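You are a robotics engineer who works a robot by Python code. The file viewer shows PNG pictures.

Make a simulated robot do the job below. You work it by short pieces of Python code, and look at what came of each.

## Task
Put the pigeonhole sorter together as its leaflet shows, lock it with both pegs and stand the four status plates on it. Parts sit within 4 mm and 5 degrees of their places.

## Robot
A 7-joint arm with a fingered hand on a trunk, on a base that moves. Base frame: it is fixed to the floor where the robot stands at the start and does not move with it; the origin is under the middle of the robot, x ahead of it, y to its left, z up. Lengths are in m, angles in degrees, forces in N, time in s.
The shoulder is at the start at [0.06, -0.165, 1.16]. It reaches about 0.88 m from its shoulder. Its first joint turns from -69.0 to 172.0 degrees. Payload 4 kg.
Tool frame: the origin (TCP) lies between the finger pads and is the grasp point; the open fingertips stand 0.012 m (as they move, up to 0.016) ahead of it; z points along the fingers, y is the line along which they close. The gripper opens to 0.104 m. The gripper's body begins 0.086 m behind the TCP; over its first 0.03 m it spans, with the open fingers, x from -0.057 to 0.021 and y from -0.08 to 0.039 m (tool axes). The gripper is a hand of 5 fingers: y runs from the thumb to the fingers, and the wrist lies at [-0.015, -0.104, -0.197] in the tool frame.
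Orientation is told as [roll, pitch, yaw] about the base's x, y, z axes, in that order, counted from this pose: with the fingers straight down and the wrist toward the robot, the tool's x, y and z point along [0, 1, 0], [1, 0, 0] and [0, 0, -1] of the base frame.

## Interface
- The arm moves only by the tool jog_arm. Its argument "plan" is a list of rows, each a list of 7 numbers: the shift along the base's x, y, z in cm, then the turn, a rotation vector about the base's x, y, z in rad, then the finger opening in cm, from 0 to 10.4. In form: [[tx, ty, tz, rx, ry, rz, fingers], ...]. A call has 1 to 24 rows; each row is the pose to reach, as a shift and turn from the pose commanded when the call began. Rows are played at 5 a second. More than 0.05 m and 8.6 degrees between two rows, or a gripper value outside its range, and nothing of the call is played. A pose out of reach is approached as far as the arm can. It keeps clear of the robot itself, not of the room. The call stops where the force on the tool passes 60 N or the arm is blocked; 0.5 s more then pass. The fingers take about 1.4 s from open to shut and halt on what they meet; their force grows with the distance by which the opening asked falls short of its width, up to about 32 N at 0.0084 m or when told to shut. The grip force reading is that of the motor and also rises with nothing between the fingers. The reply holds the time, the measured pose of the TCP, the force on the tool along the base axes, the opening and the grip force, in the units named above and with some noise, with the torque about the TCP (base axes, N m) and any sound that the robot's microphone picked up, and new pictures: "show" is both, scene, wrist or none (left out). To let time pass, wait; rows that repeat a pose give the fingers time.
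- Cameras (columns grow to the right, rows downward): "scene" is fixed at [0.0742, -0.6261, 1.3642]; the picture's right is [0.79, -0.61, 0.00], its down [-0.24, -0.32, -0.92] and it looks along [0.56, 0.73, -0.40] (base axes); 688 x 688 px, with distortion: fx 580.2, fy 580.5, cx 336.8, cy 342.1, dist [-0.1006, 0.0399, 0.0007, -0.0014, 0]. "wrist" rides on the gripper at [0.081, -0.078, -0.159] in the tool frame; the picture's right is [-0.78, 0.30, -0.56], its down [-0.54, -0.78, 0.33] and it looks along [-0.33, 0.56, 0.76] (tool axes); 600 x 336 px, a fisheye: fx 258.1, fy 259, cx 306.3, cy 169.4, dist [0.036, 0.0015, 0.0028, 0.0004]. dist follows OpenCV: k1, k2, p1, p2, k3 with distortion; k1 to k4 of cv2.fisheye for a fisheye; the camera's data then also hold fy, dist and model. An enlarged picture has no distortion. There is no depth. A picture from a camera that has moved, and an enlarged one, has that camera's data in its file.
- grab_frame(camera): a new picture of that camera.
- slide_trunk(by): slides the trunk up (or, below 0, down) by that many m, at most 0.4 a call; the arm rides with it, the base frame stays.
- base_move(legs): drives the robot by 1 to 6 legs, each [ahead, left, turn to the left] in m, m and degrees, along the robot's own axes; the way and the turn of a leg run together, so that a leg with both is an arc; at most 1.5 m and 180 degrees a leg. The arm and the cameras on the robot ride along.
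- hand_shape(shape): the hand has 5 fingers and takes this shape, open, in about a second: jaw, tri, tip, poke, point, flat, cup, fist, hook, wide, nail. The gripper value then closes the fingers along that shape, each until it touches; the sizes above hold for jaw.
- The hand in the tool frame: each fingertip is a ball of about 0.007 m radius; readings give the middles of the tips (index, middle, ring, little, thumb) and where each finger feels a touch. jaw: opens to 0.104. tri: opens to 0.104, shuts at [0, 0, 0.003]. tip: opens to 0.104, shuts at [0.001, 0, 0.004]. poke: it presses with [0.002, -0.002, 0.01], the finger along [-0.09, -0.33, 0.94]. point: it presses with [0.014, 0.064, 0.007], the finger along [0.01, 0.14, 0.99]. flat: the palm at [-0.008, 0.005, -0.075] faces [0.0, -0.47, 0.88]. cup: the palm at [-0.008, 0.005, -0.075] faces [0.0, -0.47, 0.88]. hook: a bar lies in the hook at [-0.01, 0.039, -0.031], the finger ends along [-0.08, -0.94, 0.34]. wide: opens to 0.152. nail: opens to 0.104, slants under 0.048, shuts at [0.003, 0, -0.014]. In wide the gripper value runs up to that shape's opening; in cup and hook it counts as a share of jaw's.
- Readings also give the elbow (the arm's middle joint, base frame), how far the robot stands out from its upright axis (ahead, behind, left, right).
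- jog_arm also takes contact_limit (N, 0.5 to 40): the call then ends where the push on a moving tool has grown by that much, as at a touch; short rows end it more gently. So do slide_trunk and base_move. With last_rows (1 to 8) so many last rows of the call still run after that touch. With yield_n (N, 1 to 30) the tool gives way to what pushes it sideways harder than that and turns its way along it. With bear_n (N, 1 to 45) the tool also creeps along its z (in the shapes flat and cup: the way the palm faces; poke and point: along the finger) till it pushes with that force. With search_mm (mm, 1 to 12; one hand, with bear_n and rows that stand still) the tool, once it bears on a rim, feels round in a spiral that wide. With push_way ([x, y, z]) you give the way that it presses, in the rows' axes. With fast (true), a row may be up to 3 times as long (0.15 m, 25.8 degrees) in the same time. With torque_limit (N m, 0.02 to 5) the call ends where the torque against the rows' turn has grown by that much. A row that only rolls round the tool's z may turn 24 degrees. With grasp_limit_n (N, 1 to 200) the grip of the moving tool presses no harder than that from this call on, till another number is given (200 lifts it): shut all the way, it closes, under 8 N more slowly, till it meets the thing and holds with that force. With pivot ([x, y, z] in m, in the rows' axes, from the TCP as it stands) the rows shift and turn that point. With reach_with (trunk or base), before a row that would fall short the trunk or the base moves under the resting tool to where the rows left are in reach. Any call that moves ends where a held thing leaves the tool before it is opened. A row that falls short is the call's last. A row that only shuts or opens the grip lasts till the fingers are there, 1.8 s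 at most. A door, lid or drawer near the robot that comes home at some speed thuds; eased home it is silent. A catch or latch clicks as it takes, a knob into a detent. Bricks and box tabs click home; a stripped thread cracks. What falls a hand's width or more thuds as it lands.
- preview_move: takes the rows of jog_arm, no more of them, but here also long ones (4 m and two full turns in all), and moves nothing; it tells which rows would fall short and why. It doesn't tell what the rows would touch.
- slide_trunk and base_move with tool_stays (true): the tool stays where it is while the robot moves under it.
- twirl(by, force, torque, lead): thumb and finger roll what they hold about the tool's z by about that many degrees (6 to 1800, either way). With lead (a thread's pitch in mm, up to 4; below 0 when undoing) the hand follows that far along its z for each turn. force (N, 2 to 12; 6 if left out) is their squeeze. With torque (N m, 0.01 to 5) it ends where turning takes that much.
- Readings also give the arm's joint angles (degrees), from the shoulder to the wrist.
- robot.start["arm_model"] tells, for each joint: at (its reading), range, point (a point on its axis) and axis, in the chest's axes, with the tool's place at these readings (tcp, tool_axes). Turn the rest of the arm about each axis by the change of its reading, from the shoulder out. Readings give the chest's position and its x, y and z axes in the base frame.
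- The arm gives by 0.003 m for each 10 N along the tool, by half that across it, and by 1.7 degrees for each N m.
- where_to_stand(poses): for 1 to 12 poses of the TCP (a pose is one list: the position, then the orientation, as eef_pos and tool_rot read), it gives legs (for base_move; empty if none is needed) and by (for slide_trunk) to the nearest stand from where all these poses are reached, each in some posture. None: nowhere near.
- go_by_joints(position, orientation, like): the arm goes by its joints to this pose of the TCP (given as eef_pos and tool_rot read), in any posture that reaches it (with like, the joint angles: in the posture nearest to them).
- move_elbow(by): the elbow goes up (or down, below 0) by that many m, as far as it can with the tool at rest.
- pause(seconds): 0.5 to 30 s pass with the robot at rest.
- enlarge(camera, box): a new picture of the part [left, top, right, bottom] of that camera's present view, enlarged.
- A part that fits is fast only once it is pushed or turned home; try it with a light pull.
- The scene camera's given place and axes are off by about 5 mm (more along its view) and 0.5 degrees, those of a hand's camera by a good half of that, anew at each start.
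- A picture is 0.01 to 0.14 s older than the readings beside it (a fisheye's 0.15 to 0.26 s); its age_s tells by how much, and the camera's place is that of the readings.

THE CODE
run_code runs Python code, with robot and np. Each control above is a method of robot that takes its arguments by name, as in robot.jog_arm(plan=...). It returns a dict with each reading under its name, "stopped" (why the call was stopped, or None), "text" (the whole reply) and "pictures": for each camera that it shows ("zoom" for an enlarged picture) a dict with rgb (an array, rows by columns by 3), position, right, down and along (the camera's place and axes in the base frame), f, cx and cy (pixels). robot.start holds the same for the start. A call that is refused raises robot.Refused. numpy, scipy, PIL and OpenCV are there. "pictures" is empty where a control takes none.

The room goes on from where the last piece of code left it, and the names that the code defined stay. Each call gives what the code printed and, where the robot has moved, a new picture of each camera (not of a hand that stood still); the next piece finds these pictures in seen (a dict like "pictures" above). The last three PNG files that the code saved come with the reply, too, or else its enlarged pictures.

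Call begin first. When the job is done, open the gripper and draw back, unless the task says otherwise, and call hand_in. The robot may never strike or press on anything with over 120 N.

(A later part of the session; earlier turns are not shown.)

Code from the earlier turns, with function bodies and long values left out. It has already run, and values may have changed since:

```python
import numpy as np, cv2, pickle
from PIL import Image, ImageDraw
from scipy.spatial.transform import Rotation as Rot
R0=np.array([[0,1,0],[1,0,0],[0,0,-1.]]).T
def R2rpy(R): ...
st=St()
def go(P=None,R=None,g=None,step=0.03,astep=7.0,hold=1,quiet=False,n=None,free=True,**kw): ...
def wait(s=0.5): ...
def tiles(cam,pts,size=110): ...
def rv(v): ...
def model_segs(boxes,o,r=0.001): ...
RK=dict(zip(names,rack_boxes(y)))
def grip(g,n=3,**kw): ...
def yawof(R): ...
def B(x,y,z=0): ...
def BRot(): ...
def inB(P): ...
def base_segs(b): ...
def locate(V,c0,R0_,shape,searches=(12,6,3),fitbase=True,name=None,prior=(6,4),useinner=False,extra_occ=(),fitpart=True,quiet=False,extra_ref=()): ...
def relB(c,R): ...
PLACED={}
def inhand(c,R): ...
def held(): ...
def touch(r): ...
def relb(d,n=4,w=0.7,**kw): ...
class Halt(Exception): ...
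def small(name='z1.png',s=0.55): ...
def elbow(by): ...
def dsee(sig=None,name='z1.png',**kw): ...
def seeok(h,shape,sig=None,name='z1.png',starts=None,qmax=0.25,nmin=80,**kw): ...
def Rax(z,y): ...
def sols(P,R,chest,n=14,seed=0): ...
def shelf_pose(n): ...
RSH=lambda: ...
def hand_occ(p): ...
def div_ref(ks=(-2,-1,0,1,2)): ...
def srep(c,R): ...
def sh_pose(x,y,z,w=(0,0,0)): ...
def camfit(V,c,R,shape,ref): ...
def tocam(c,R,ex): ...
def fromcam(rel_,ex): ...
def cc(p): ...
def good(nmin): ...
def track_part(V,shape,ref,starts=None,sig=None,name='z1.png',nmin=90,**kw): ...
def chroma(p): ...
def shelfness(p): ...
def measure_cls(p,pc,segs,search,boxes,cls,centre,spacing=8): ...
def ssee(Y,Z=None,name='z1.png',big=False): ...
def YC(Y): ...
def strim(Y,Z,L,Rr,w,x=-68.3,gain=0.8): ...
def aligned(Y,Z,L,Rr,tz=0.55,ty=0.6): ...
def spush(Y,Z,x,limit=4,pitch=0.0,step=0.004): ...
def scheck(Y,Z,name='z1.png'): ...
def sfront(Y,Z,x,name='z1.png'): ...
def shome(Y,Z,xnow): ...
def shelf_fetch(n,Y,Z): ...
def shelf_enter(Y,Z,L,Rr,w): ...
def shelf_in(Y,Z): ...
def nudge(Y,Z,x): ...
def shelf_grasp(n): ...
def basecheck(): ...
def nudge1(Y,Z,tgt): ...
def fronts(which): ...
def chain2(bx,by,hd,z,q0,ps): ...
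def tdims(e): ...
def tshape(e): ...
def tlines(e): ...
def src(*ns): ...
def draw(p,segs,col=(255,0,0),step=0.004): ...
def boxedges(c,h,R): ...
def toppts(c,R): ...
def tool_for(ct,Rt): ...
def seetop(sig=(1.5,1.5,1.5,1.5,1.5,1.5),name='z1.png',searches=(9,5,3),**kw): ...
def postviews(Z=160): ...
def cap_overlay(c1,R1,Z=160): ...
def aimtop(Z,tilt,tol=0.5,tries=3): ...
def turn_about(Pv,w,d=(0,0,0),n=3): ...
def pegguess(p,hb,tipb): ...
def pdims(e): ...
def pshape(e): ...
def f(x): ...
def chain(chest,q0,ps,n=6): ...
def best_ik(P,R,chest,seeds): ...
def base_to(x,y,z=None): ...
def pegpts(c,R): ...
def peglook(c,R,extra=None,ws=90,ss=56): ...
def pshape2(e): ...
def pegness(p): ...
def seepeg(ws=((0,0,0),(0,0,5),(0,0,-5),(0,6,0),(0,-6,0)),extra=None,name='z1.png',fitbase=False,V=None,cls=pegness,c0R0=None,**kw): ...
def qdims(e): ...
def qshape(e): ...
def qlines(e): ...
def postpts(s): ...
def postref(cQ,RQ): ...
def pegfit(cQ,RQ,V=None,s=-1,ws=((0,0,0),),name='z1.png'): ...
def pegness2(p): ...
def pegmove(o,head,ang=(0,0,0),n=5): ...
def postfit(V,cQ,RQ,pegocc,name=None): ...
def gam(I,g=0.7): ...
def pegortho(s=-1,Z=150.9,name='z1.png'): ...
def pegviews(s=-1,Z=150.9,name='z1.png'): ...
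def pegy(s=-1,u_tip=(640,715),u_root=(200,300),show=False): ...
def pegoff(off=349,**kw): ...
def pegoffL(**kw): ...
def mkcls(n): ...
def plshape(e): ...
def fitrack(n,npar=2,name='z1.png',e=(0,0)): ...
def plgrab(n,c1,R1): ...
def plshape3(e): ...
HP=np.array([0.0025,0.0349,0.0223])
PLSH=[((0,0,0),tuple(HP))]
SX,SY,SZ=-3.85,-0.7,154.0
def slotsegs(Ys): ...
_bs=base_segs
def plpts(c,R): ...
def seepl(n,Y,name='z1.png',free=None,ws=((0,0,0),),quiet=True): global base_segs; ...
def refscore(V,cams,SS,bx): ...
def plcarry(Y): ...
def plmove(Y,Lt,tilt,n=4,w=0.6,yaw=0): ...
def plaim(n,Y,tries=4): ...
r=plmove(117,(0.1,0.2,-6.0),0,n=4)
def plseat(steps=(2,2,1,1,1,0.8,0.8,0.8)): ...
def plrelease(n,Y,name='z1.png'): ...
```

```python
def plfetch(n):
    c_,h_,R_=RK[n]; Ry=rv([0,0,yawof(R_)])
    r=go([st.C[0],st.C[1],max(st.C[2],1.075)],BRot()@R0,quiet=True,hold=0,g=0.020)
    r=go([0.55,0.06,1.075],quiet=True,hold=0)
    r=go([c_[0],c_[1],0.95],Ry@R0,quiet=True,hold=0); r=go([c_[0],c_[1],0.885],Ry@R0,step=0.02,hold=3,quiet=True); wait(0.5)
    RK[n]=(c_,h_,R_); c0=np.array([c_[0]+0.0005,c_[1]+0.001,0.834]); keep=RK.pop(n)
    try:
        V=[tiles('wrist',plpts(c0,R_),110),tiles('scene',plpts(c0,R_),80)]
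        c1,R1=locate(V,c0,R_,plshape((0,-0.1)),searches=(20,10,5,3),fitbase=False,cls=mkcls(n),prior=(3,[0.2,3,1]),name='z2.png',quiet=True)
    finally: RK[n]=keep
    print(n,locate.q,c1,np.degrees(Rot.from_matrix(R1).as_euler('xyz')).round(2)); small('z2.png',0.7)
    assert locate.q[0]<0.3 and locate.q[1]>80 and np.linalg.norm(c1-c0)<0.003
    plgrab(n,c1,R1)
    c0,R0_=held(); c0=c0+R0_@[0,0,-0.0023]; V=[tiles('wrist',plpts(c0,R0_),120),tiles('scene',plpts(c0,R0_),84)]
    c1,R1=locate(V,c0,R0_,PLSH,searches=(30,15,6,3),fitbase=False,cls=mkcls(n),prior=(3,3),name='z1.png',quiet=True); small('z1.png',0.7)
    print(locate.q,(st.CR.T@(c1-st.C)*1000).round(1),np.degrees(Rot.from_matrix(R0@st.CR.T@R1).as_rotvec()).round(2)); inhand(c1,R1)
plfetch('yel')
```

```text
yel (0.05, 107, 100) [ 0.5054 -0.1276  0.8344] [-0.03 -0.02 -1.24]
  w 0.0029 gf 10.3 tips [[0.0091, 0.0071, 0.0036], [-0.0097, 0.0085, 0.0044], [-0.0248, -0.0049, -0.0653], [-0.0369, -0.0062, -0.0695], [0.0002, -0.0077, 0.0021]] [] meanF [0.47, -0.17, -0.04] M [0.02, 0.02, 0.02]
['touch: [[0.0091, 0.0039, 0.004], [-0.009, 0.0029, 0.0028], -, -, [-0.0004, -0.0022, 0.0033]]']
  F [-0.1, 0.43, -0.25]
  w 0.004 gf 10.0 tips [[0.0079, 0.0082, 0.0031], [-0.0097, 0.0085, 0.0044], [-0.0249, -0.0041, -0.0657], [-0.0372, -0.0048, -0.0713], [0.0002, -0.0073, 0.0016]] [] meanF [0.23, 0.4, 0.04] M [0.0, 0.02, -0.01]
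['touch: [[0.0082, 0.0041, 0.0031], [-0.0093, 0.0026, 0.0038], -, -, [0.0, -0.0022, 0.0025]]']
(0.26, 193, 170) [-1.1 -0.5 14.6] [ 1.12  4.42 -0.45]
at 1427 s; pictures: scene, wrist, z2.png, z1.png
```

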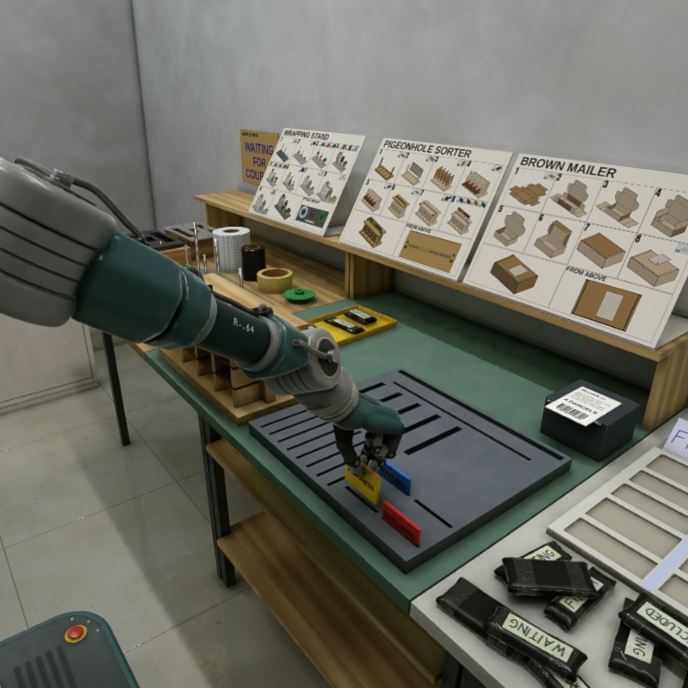

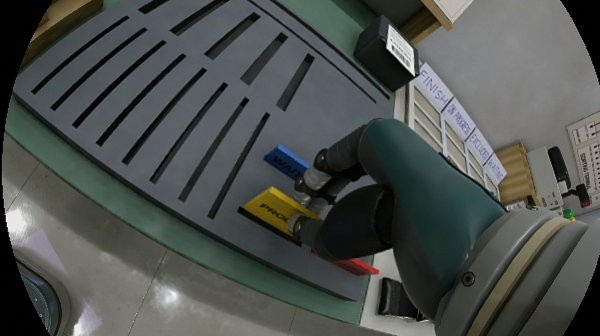

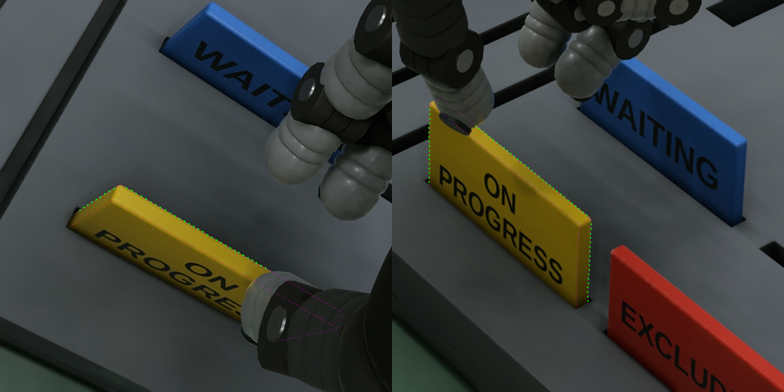

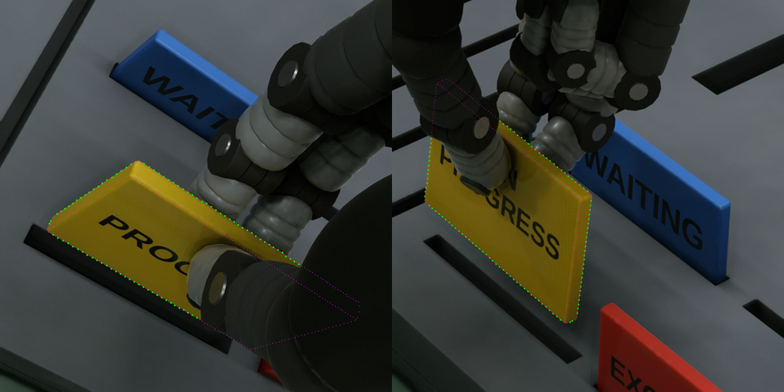

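```python
def seepl(n,Y,name='z1.png',quiet=True):
    global base_segs
    c0,R0_=held(); pts=np.r_[plpts(c0,R0_),[B(SX+a,Y+b,SZ) for a in(-10,10) for b in(-45,56)],[B(SX,Y+56,SZ+33)]]
    V=[tiles('wrist',pts,160),tiles('scene',pts,92)]; seepl.V=V
    SS=slotsegs([y for y in(117,39,-39,-117) if y<=Y+80]); base_segs=lambda b:SS
    ER=[(B(*PLACED[k][0]),HP,BRot()) for k in('green','yel','red','blue') if k in PLACED and k!=n]
    try:
        best=None
        for d in[(0,0),(1.2,0),(-1.2,0),(0,1.2),(0,-1.2)]:
            x0=np.zeros(12); x0[:2]=d
            c1,R1=locate(V,c0,R0_,PLSH,searches=(24,10,5),fitbase=True,cls=mkcls(n),prior=(3,4),x0=x0,quiet=True,extra_ref=ER)
            sc=refscore(V,locate.cams,np.concatenate([SS]+[model_segs(ER,locate.cams[0]['position'])[0][model_segs(ER,locate.cams[0]['position'])[1]==1]]) if ER else SS,[(c1,HP+0.0015,R1)])
            if best is None or sc[0]>best[0][0]: best=(sc,c1,R1,locate.x[6:].copy())
            if sc[0]>0.8*sc[1] and sc[1]>20: break
        c1,R1=locate(V,best[1],best[2],PLSH,searches=(4,3),fitbase=True,cls=mkcls(n),prior=(3,4),x0=best[3],quiet=quiet,name=name,extra_ref=ER); sc=best[0]
    finally: base_segs=_bs
    o0=np.array([SX,SY+Y,SZ]); L=inB(c1+R1@[0,HP[1],-HP[2]])-o0-[0,HP[1]*1000,0]; Rr=inB(c1+R1@[0,-HP[1],-HP[2]])-o0+[0,HP[1]*1000,0]
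    print('  q',locate.q,'ref',sc,'cams',locate.x[6:9].round(1),locate.x[12:15].round(1),'| L',L.round(2),'R',Rr.round(2),'ang',relB(c1,R1)[1])
    if locate.q[0]>0.45 or locate.q[1]<40: raise Halt('bad plate fit')
    inhand(c1,R1); return c1,R1,L,Rr
plcarry(39)
c1,R1,L,Rr=seepl('yel',39,quiet=False)
Image.fromarray((np.hstack([cv2.resize(mkcls('yel')(v['tiles'][0]),(400,400)) for v in seepl.V])*255).astype(np.uint8)).save('z2.png')
```

```text
t 1435.0 P [0.5491, 0.406, 1.027] rpy [-1.5, -4.3, -0.2] F [0.1, 0.2, -0.2] M [-0.03, -0.01, -0.01] w 0.0028 gf 10.1 q [73.1, 16.7, -88.0, 106.0, 32.1, -91.7, 87.1]   
['touch: [[0.0091, 0.0036, 0.0031], [-0.0077, 0.0036, 0.0034], -, -, [-0.0004, -0.0008, 0.0035]]'] [0.3993, 0.0786, 1.2104]
  fit [('wrist', 74, 0.07, 60, 0.28), ('scene', 55, 0.11, 102, 0.11)] sd [0.13 0.17 0.16 0.23 0.19 0.12] cams [-0.03  0.01  0.6  -0.04 -0.05 -0.07 -0.16  0.03  0.01 -0.01  0.   -0.01]
  q (0.07, 129, 122) ref (51, 58) cams [-0.   0.   0.6] [-0.2  0.   0. ] | L [-2.59 -1.52 10.89] R [-2.72 -1.5  12.71] ang [-1.49  3.87 -0.16]
at 1436 s; pictures: scene, wrist, z1.png, z2.png
```

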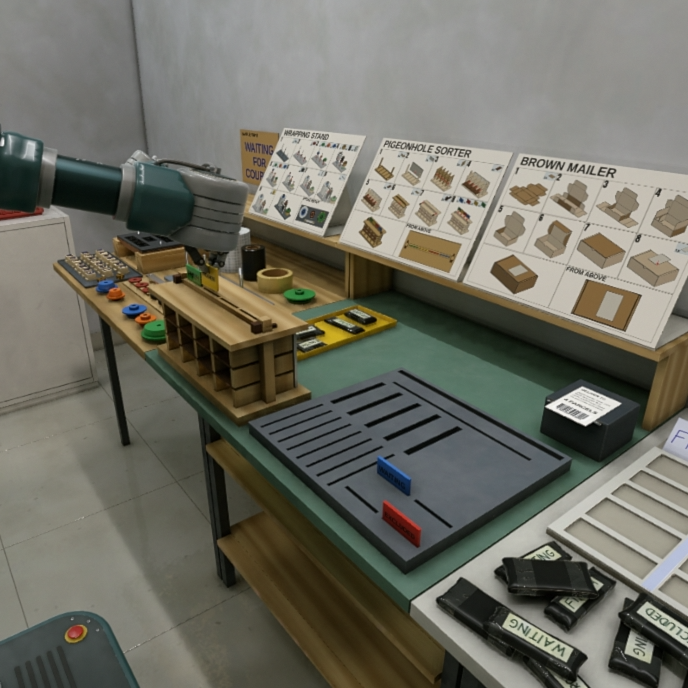

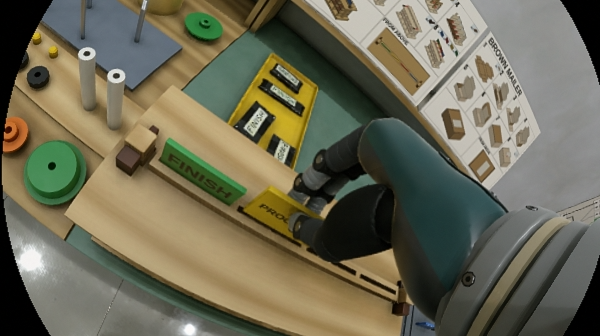

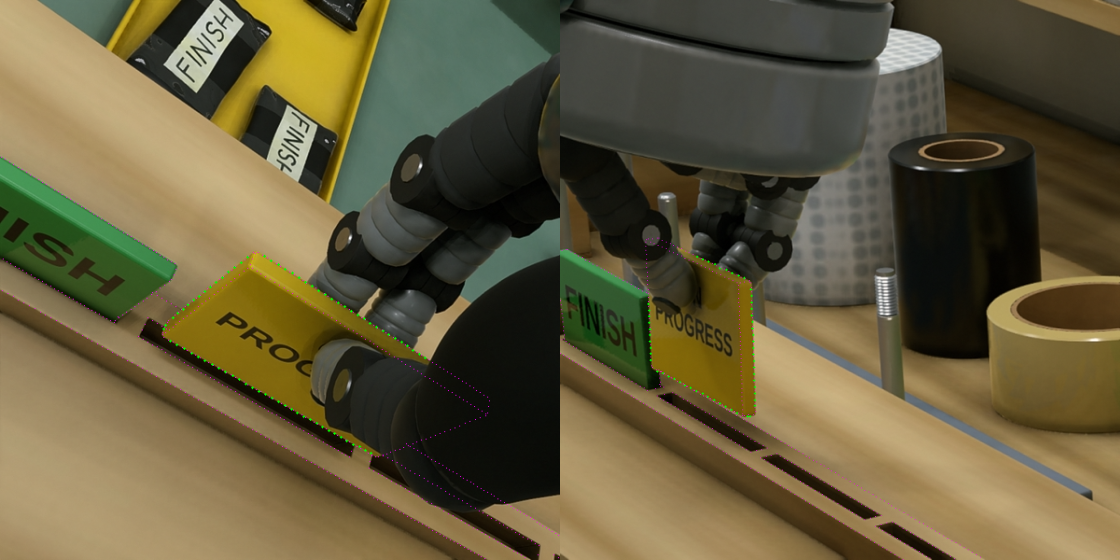

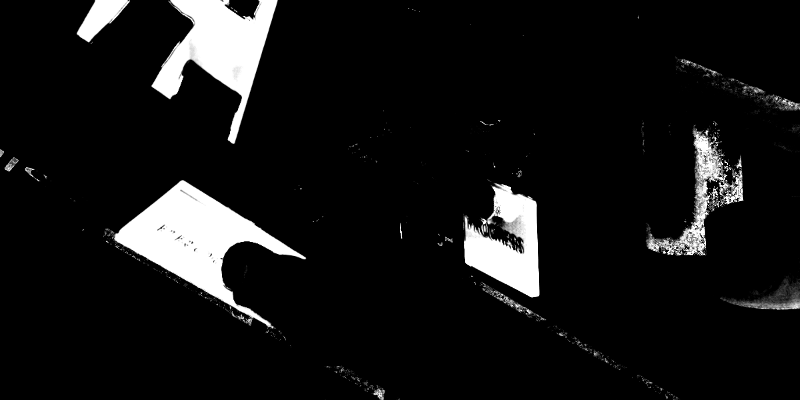

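```python
elbow(0.04); wait(0.5); seepl('yel',39,name=None)
ok=plaim('yel',39,tries=5); print(ok)
if ok:
    r=relb([0,0,-4.5],n=6,w=0.6); print(r['mean force']); c1,R1,L,Rr=seepl('yel',39)
```

```text
elbow [0.4103, 0.0811, 1.2552] [81.4, 16.4, -96.6, 106.2, 37.9, -87.0, 93.9]
  q (0.07, 125, 119) ref (52, 58) cams [-0.  -0.1  0.7] [-0.2  0.1  0. ] | L [-1.74 -0.6  12.25] R [-2.3  -0.6  11.81] ang [ 0.37  3.05 -0.46]
  q (0.09, 124, 113) ref (51, 52) cams [-0.3  0.2  0.8] [-0.2  0.1  0. ] | L [ 0.39 -3.96 -1.34] R [-2.29 -3.34  7.52] ang [-7.23  3.08 -2.4 ]
  q (0.09, 130, 115) ref (56, 57) cams [-0.9 -0.1  0.8] [-0.2  0.1  0.1] | L [ 0.18 -1.49  1.77] R [-0.42 -1.26  7.38] ang [-4.62 -0.65 -0.47]
True
[-0.16, 0.23, -0.35]
  q (0.08, 115, 99) ref (47, 48) cams [0.6 0.5 0.5] [-0.2  0.1  0.1] | L [-0.43 -0.86 -1.65] R [-0.29 -0.75  2.34] ang [-3.28 -1.32  0.16]
at 1443 s; pictures: scene, wrist, z1.png
```

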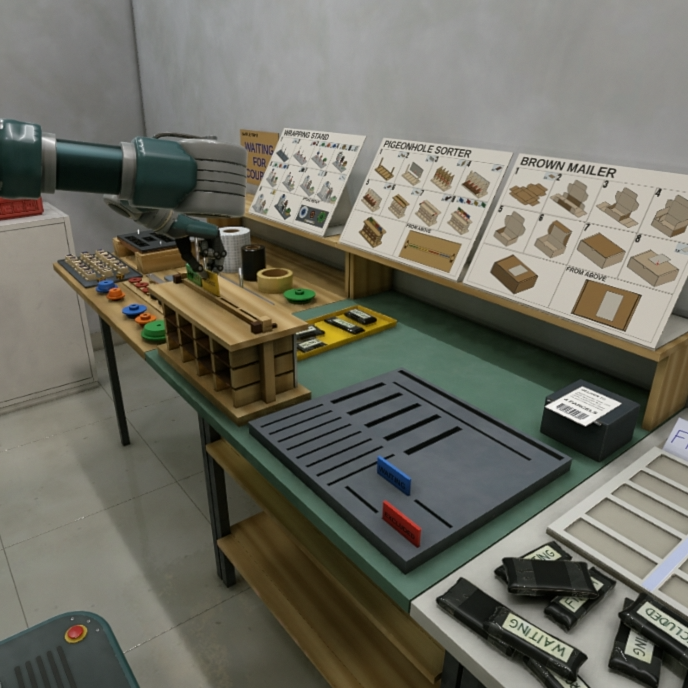

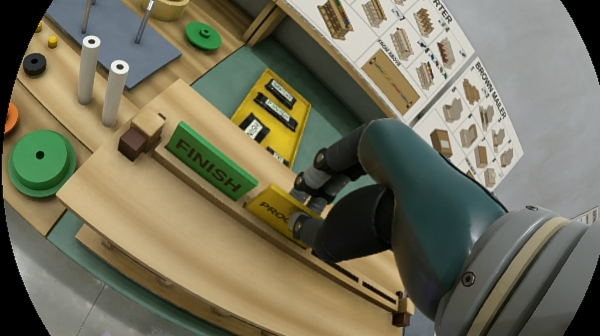

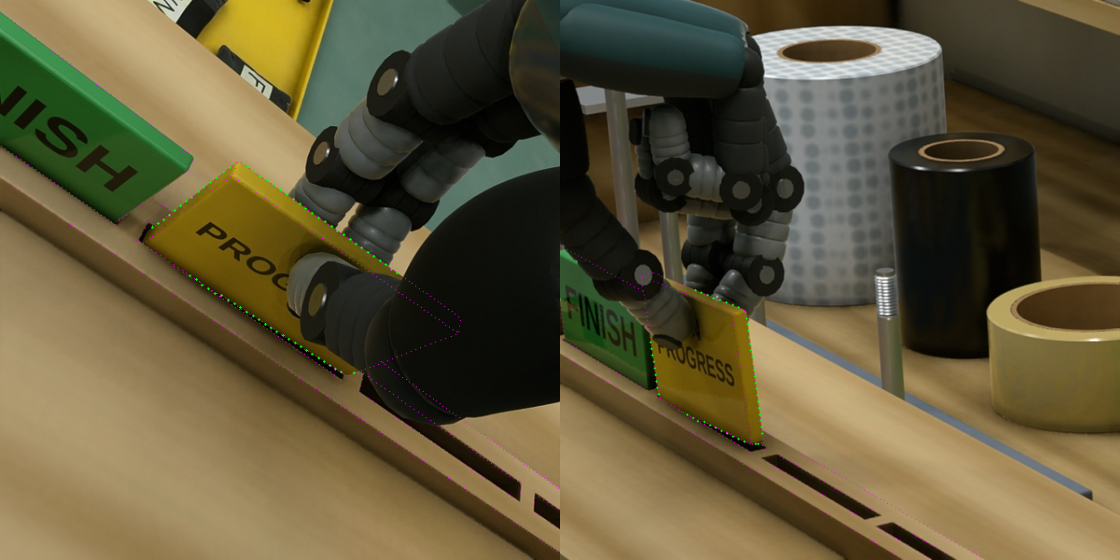

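```python
r=plmove(39,(-0.1,0.7,-3.0),-3.6,n=3); print(r['mean force'])
r=plmove(39,(-0.1,0.6,-4.0),-1.2,n=5); print(r['mean force'],r['moment'],touch(r))
c1,R1,L,Rr=seepl('yel',39)
```

```text
[0.25, -0.36, -0.09]
[-0.02, -0.21, 0.08] [-0.02, -0.01, 0.01] ['touch: [[0.009, 0.0044, 0.0031], [-0.0078, 0.0029, 0.0026], -, -, [-0.0007, -0.0006, 0.0039]]']
  q (0.09, 76, 71) ref (47, 48) cams [ 0.  -0.6 -0.1] [-0.2  0.1  0. ] | L [ 0.09  0.2  -4.71] R [ 0.25  0.27 -1.58] ang [-2.57  0.98  0.11]
at 1446 s; pictures: scene, wrist, z1.png
```

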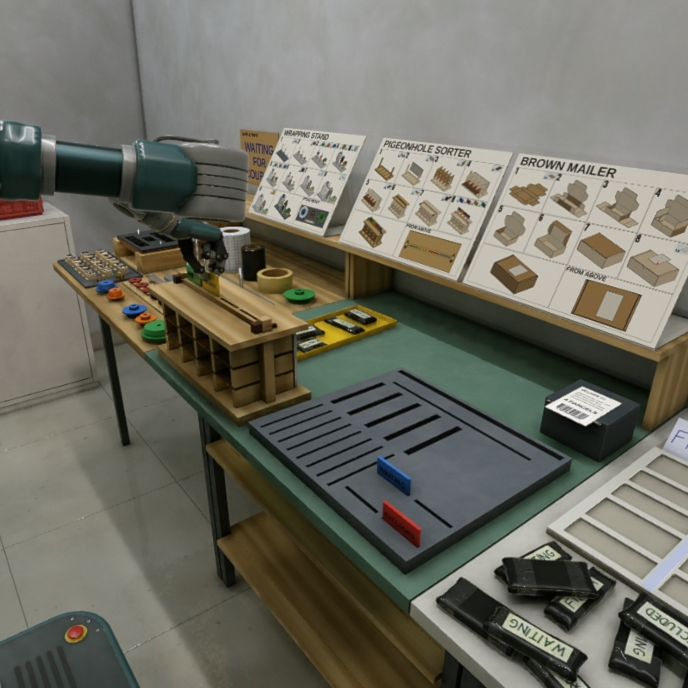

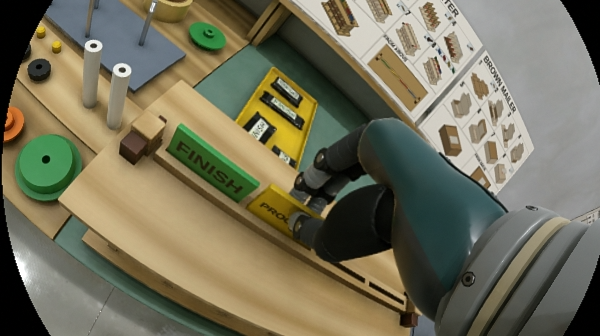

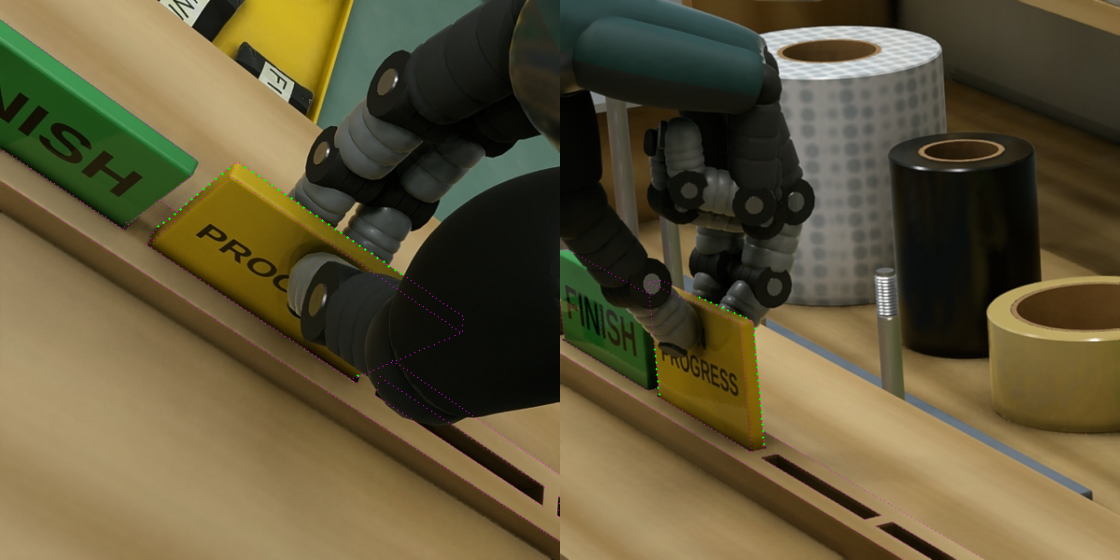

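```python
r=plmove(39,(0.0,0.3,-6.0),-0.3,n=4); print(r['mean force'])
print(plseat())
c1,R1,L,Rr=seepl('yel',39,name=None)
if max(L[2],Rr[2])<-10.0: c1,R1=plrelease('yel',39)
```

```text
[0.01, -0.51, -0.06]
    -7.8 [-0.03, -0.37, -0.42]
    -9.8 [-0.4, -0.14, 0.52]
    -10.8 [0.07, -0.1, -0.13]
    -11.8 [0.01, -0.21, -0.52]
    -12.8 [0.29, -0.55, 2.19]
True
  q (0.09, 68, 64) ref (45, 47) cams [0.  0.8 0.2] [-0.1  0.  -0. ] | L [ -0.52   0.39 -11.45] R [  0.18   0.39 -11.34] ang [-0.09 -0.63  0.58]
[]
  q (0.08, 70, 66) ref (45, 49) cams [-0.5  0.9  0.7] [-0.2  0.1 -0. ] | L [ -0.43   0.43 -11.51] R [  0.22   0.43 -11.61] ang [0.08 0.14 0.54]
at 1460 s; pictures: scene, wrist, z1.png
```

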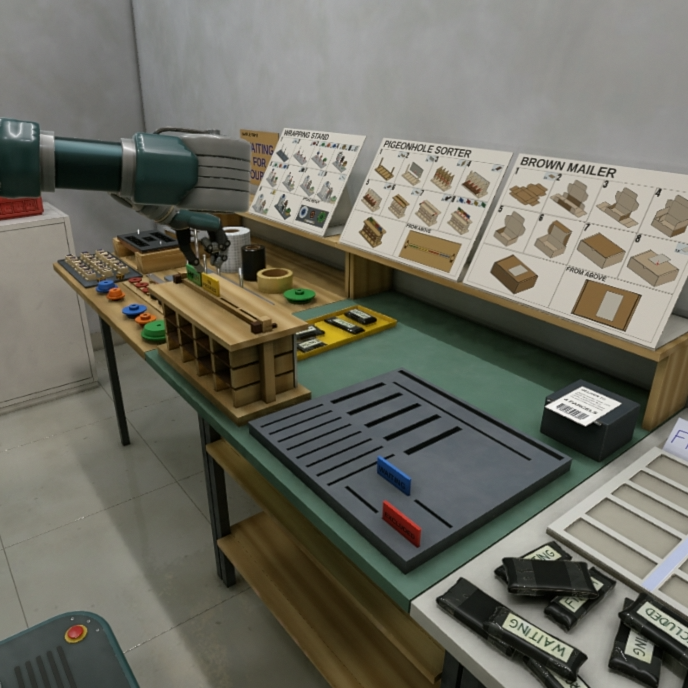

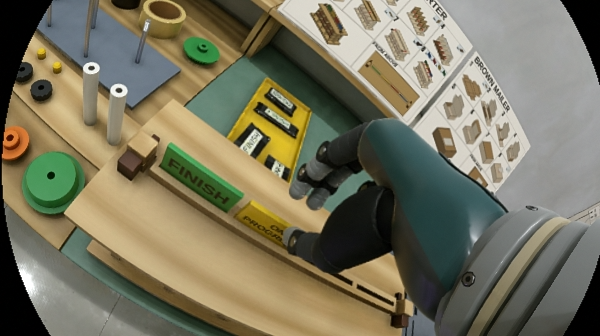

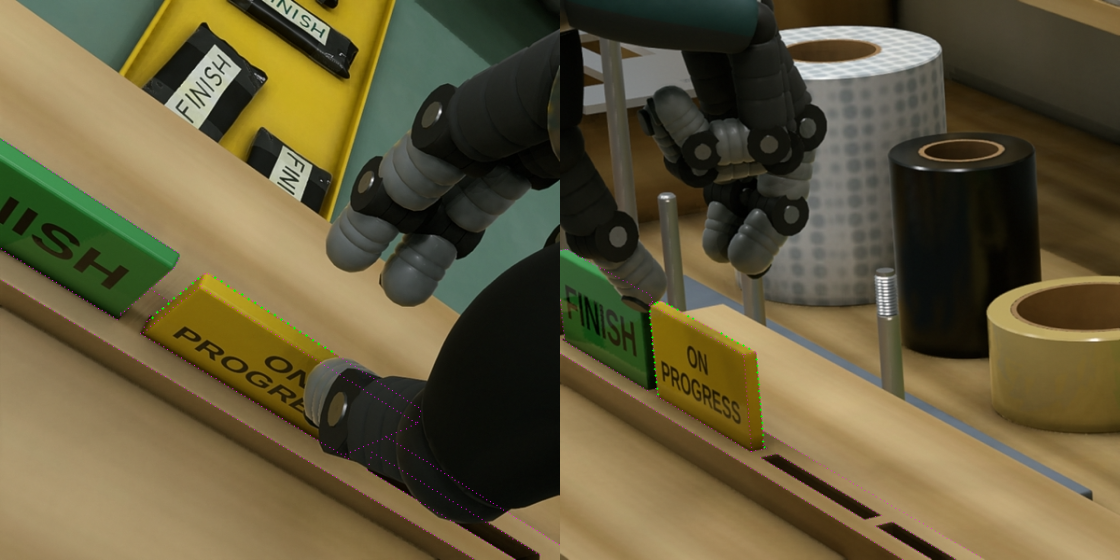

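```python
plfetch('red')
plcarry(-39)
if st.r['elbow'][2]<1.24: elbow(1.26-st.r['elbow'][2]); wait(0.5)
c1,R1,L,Rr=seepl('red',-39); print(R2rpy(st.CR))
```

```text
red (0.08, 112, 106) [ 0.5037 -0.2108  0.8342] [-0.04  0.11 -1.13]
  w 0.002 gf 10.0 tips [[0.0074, 0.0068, 0.0037], [-0.0077, 0.0072, 0.0027], [-0.0248, -0.0062, -0.0639], [-0.0366, -0.0055, -0.0708], [0.0003, -0.0078, 0.0029]] [] meanF [0.41, -0.12, -0.01] M [0.01, 0.01, -0.02]
['touch: [[0.0072, 0.0023, 0.0036], [-0.0074, 0.0017, 0.0028], -, -, [0.0002, -0.0034, 0.0021]]']
  F [-0.11, 0.02, 0.13]
  w 0.0008 gf 10.6 tips [[0.0094, 0.0053, 0.0038], [-0.0096, 0.0078, 0.0035], [-0.0253, -0.004, -0.0655], [-0.0366, -0.0054, -0.0712], [0.0003, -0.0078, 0.0029]] [] meanF [0.2, -0.17, -0.33] M [0.01, 0.0, -0.02]
['touch: [[0.009, 0.0019, 0.0043], [-0.0093, 0.0034, 0.0035], -, -, [-0.0006, -0.0032, 0.0029]]']
(0.19, 204, 174) [-0.7 -0.5 15.2] [-0.07  0.85  3.58]
t 1489.5 P [0.5528, 0.3275, 1.0246] rpy [0.4, -0.8, -4.2] F [0.3, 0.4, -0.8] M [-0.01, 0.01, -0.01] w 0.0011 gf 9.6 q [73.9, 29.6, -88.1, 112.0, 36.8, -87.1, 87.4]   
['touch: [[0.008, 0.0015, 0.0036], [-0.0094, 0.0022, 0.0046], -, -, [-0.0002, -0.0033, 0.0027]]'] [0.3737, 0.0056, 1.2271]
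  elbow [0.3833, 0.0064, 1.2543] [80.2, 29.5, -94.5, 112.2, 40.2, -84.1, 91.6]
  q (0.06, 114, 108) ref (44, 59) cams [-0.1  0.9  0.5] [-0.2  0.   0. ] | L [-0.16  0.35 10.57] R [1.87 0.41 8.62] ang [ 1.61 -0.91  1.65]
[ 0.1766 -0.8378 -4.1797]
at 1491 s; pictures: scene, wrist, z2.png, z1.png
```

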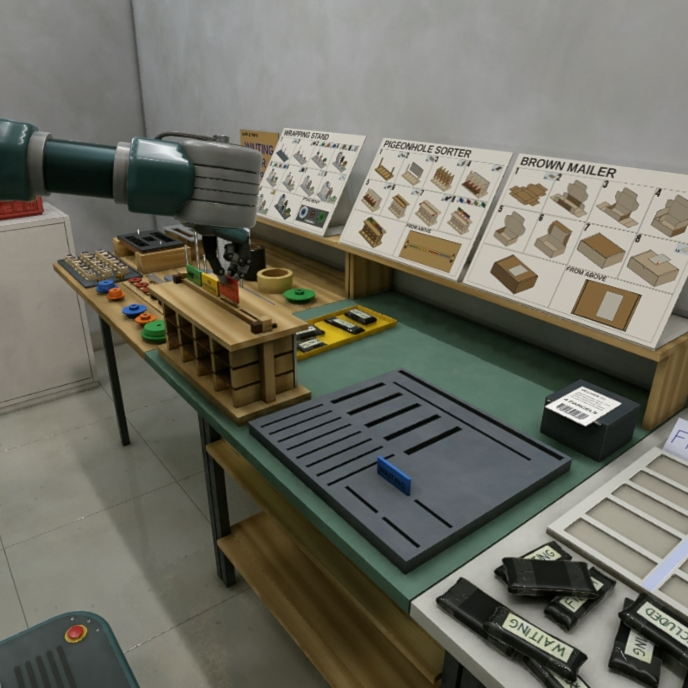

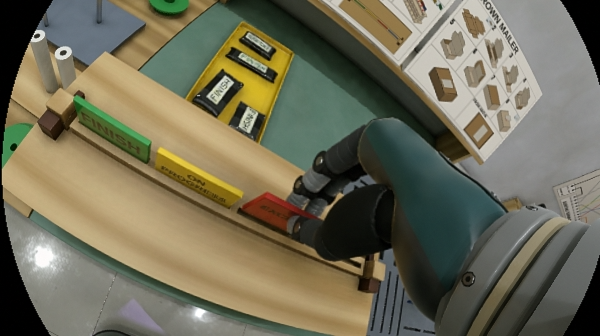

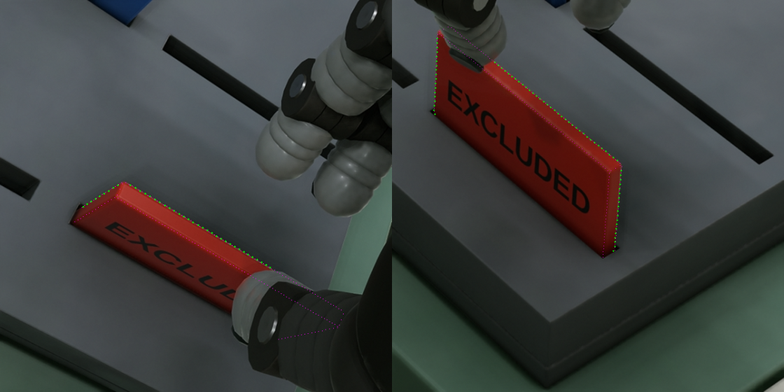

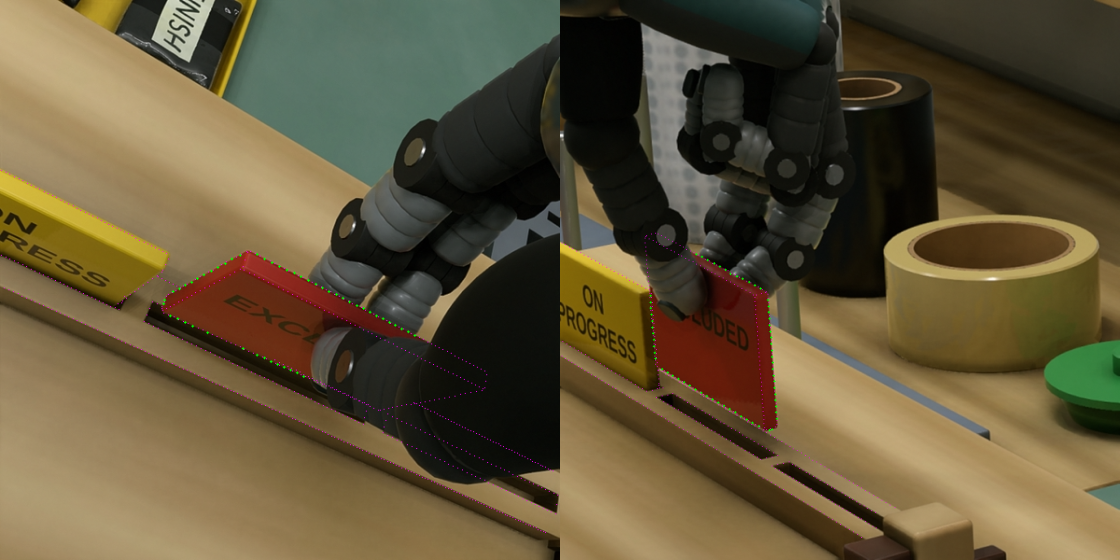

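```python
def plinsert(n,Y):
    plmove(Y,(0,-1.5,4.5),-5,n=6); seepl(n,Y,name=None)
    if not plaim(n,Y,tries=5): print('aim failed'); return False
    r=relb([0,0,-4.5],n=6,w=0.6); print(r['mean force']); c1,R1,L,Rr=seepl(n,Y)
    if L[2]>-1.2 or abs(L[0])>0.8 or np.linalg.norm(r['mean force'])>1.5: print('corner not in'); return False
    r=plmove(Y,(0,0.7,-3.0),-3.8,n=3); print(r['mean force'])
    r=plmove(Y,(0,0.6,-4.0),-1.2,n=5); print(r['mean force']); c1,R1,L,Rr=seepl(n,Y)
    return max(L[2],Rr[2])<-1.0 and np.linalg.norm(r['mean force'])<2.0
ok=plinsert('red',-39); print(ok)
```

```text
q (0.09, 118, 112) ref (48, 61) cams [-1.1  1.1  0.7] [-0.1  0.1 -0. ] | L [-0.24 -1.87  5.31] R [-0.24 -1.63 11.  ] ang [-4.68 -0.03 -0.01]
  q (0.18, 117, 98) ref (40, 51) cams [-0.4  0.8  0.7] [-0.1  0.1  0.1] | L [-0.21 -1.73  0.71] R [-0.3  -1.4   7.49] ang [-5.57 -0.16 -0.07]
[0.15, -0.24, -0.48]
  q (0.25, 95, 77) ref (36, 53) cams [0.3 1.1 0.8] [-0.2  0.1  0.1] | L [ 0.3  -3.07 -4.08] R [-1.43 -2.6   3.87] ang [-6.52  0.88 -1.47]
[0.14, -0.55, -0.24]
[0.18, -0.59, -0.08]
  q (0.09, 77, 73) ref (31, 45) cams [-0.1 -0.2  0.7] [-0.2  0.1  0. ] | L [-0.58  0.19 -5.5 ] R [-0.24  0.3  -1.59] ang [-3.21 -0.01  0.28]
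True
at 1501 s; pictures: scene, wrist, z1.png
```

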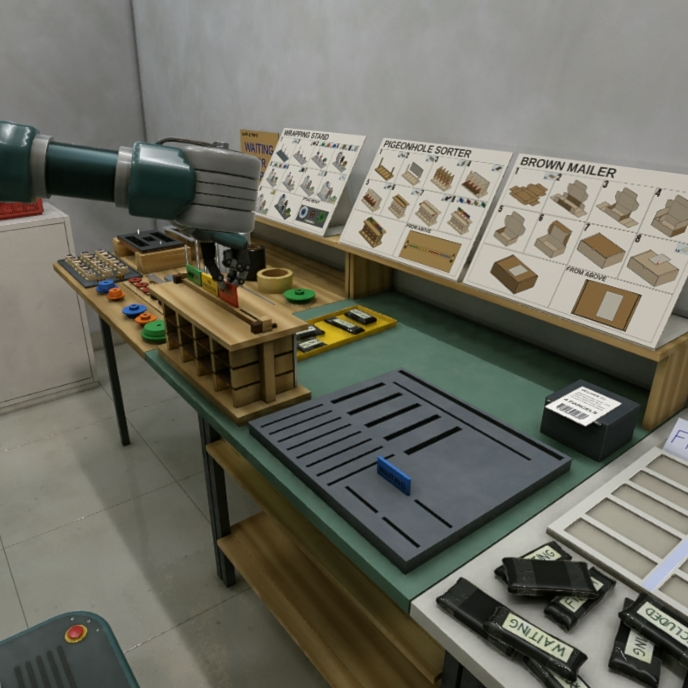

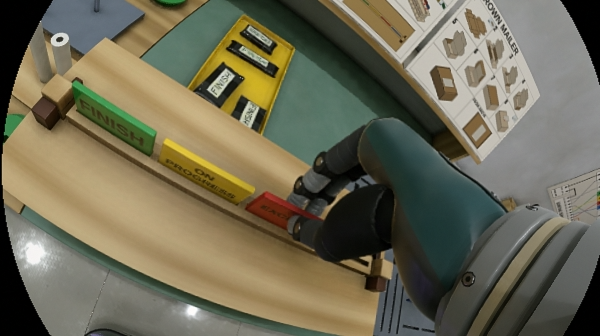

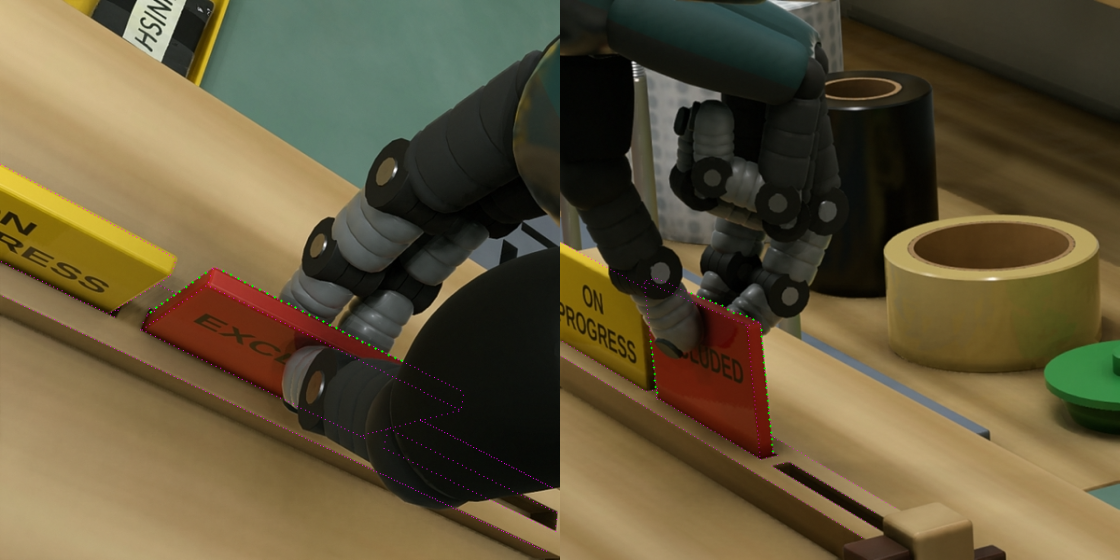

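```python
r=plmove(-39,(-0.1,0.1,-6.0),-0.3,n=4); print(r['mean force'])
print(plseat())
c1,R1,L,Rr=seepl('red',-39,name=None)
if max(L[2],Rr[2])<-10.0: c1,R1=plrelease('red',-39)
```

```text
[-0.09, -0.4, -0.08]
    -7.8 [-0.09, -0.39, -0.45]
    -9.8 [-0.07, -0.12, 0.0]
    -10.8 [0.52, 0.04, -0.06]
    -11.8 [0.19, -0.01, 0.15]
    -12.8 [0.47, 0.33, 0.74]
    -13.6 [0.05, 0.5, 1.15]
    -14.4 [-0.3, 0.0, 3.32]
True
  q (0.09, 71, 66) ref (33, 46) cams [-0.1  0.1  0.9] [-0.2  0.1  0. ] | L [ -0.53   0.39 -11.35] R [  0.11   0.4  -11.23] ang [-0.1   1.1   0.53]
[]
  q (0.03, 83, 82) ref (36, 47) cams [-0.4  0.8  0.4] [-0.2  0.1  0. ] | L [ -0.31   0.41 -11.58] R [  0.16   0.42 -11.57] ang [-0.01  0.01  0.39]
at 1518 s; pictures: scene, wrist, z1.png
```

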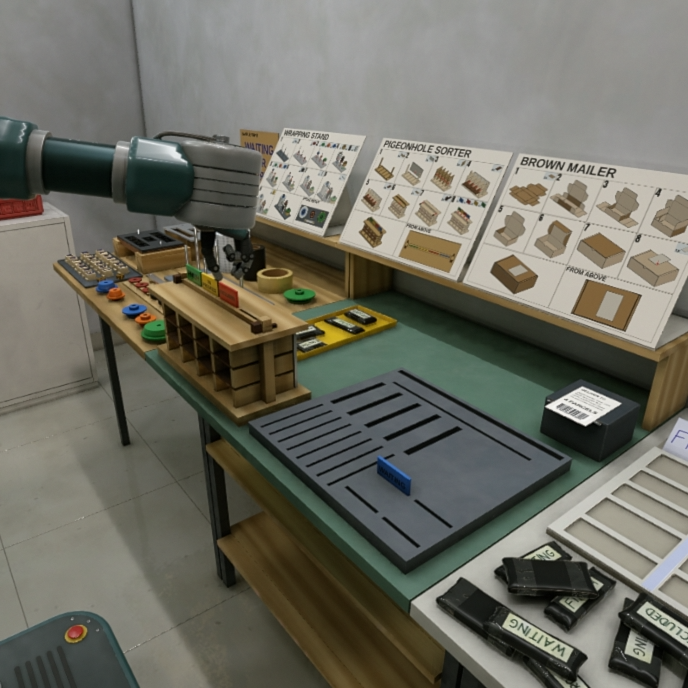

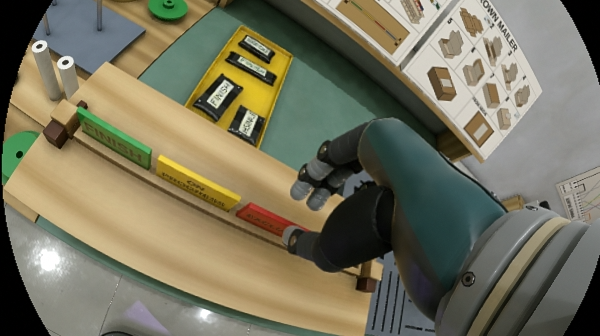

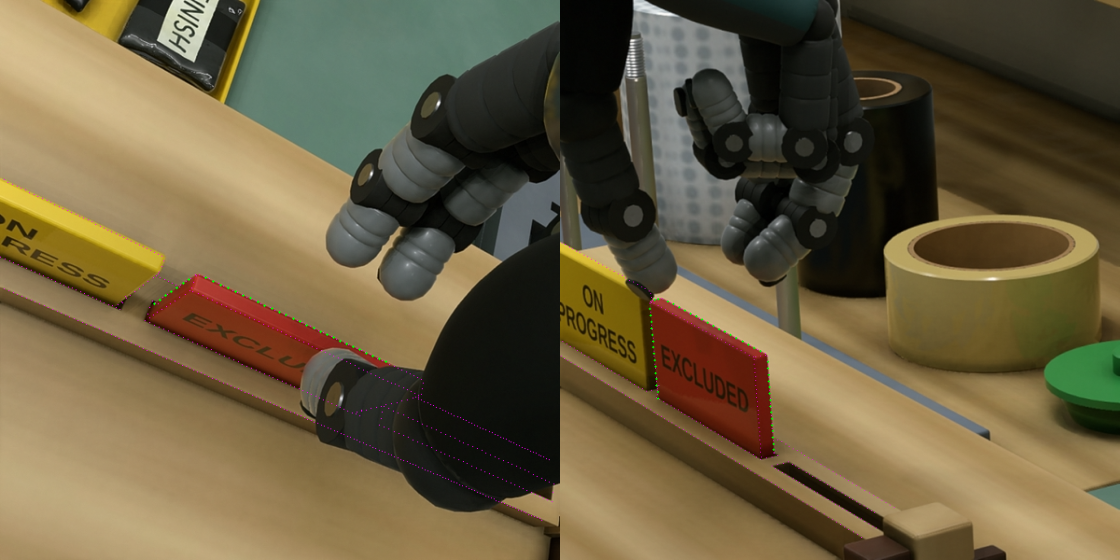

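```python
PLACED['pegR']=((-21,-172,151),(7,8,9))
plfetch('blue')
plcarry(-117)
if st.r['elbow'][2]<1.27: elbow(1.28-st.r['elbow'][2]); wait(0.5)
c1,R1,L,Rr=seepl('blue',-117); print(R2rpy(st.CR))
```

```text
blue (0.11, 106, 99) [ 0.5662 -0.1282  0.8339] [-0.02 -0.19 -1.18]
  w 0.0 gf 10.3 tips [[0.0084, 0.0079, 0.0042], [-0.0076, 0.0066, 0.0042], [-0.0243, -0.0059, -0.0643], [-0.0377, -0.0051, -0.0701], [-0.0004, -0.0081, 0.0032]] [] meanF [-0.27, -0.38, -0.15] M [-0.05, 0.02, 0.0]
['touch: [[0.0079, 0.0031, 0.0034], [-0.0087, 0.0031, 0.0043], -, -, [-0.0007, -0.0016, 0.004]]']
  F [0.1, 0.19, -0.09]
  w 0.0 gf 10.0 tips [[0.0084, 0.0079, 0.0042], [-0.0076, 0.0066, 0.0042], [-0.0248, -0.0059, -0.0647], [-0.0364, -0.0053, -0.0714], [-0.0004, -0.0081, 0.0032]] [] meanF [0.12, 0.42, -0.5] M [0.02, -0.01, 0.0]
['touch: [[0.009, 0.0029, 0.0039], [-0.0077, 0.0029, 0.0043], -, -, [-0.0002, -0.0027, 0.0041]]']
(0.2, 194, 175) [-1.4 -0.3 14.4] [ 0.85  2.61 -1.16]
t 1544.2 P [0.5503, 0.2502, 1.0252] rpy [-0.9, -2.3, 0.8] F [0.3, -0.9, -0.3] M [-0.02, 0.03, 0.01] w 0.0 gf 10.0 q [79.5, 44.0, -93.6, 119.0, 38.7, -76.7, 81.2]   
['touch: [[0.0088, 0.0027, 0.0033], [-0.0076, 0.0032, 0.0039], -, -, [0.0, -0.002, 0.0047]]'] [0.3355, -0.067, 1.2521]
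  elbow [0.3413, -0.0633, 1.2854] [88.3, 43.4, -102.2, 119.5, 41.8, -73.5, 85.7]
  q (0.08, 92, 86) ref (56, 63) cams [ 0.3  1.5 -0. ] [-0.2 -0.   0. ] | L [ 0.53 -1.88  8.97] R [-0.78 -1.85 10.25] ang [-1.05  0.08 -1.08]
[-0.8858 -2.533   0.6435]
at 1546 s; pictures: scene, wrist, z2.png, z1.png
```

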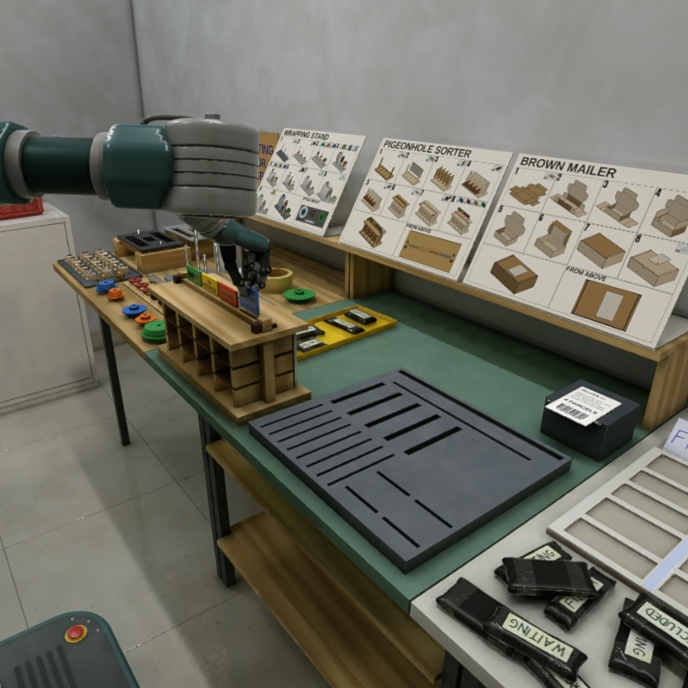

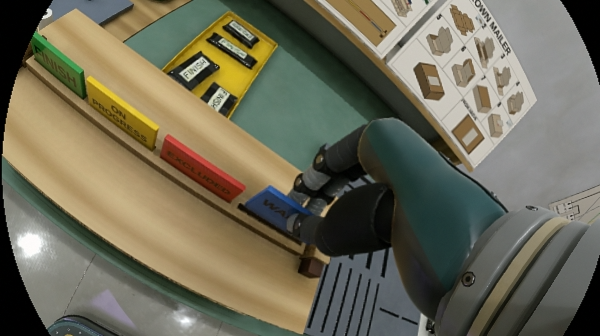

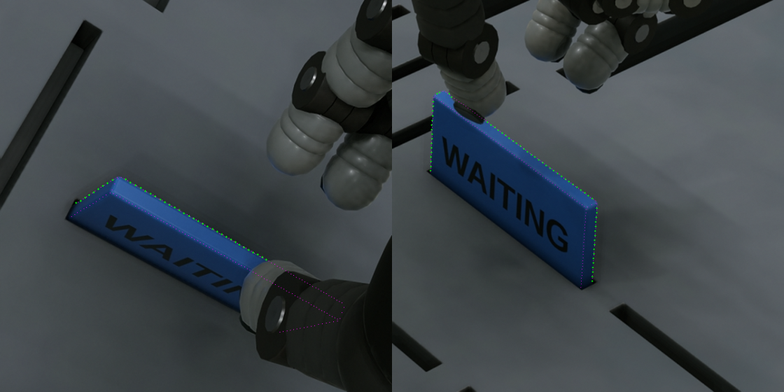

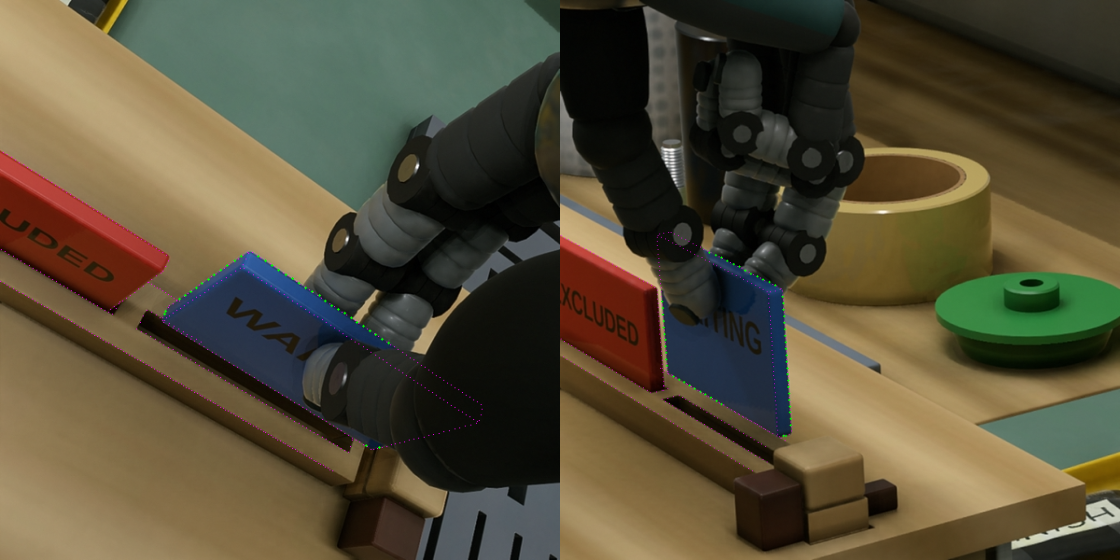

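```python
ok=plinsert('blue',-117); print(ok)
```

```text
q (0.06, 99, 89) ref (53, 56) cams [-0.1  0.8  0.2] [-0.2 -0.   0.1] | L [-3.54 -1.45  5.73] R [-0.24 -1.22 10.25] ang [-3.71  0.11  2.71]
  q (0.08, 78, 73) ref (50, 61) cams [-1.4  1.1  0.2] [-0.1 -0.1 -0. ] | L [ 2.56 -2.14  0.55] R [-0.17 -1.77  7.18] ang [-5.45 -0.14 -2.24]
  q (0.08, 79, 70) ref (52, 61) cams [-0.4  1.5  0.5] [-0.1 -0.   0. ] | L [ 0.29 -1.18  1.81] R [ 0.71 -0.91  7.94] ang [-5.04 -0.3   0.36]
[0.21, 0.06, -0.16]
  q (0.06, 76, 71) ref (48, 54) cams [-0.4  0.6  0.3] [-0.1 -0.1 -0. ] | L [-0.48 -1.56 -2.82] R [-0.19 -1.28  3.42] ang [-5.13 -0.34  0.25]
[-0.31, -0.68, -0.01]
[-0.1, 0.29, -0.62]
  q (0.07, 68, 61) ref (38, 48) cams [0.3 1.1 0.6] [-0.1 -0.1  0. ] | L [ 0.24  0.38 -4.98] R [ 0.04  0.43 -2.15] ang [-2.32  0.75 -0.18]
True
at 1558 s; pictures: scene, wrist, z1.png
```

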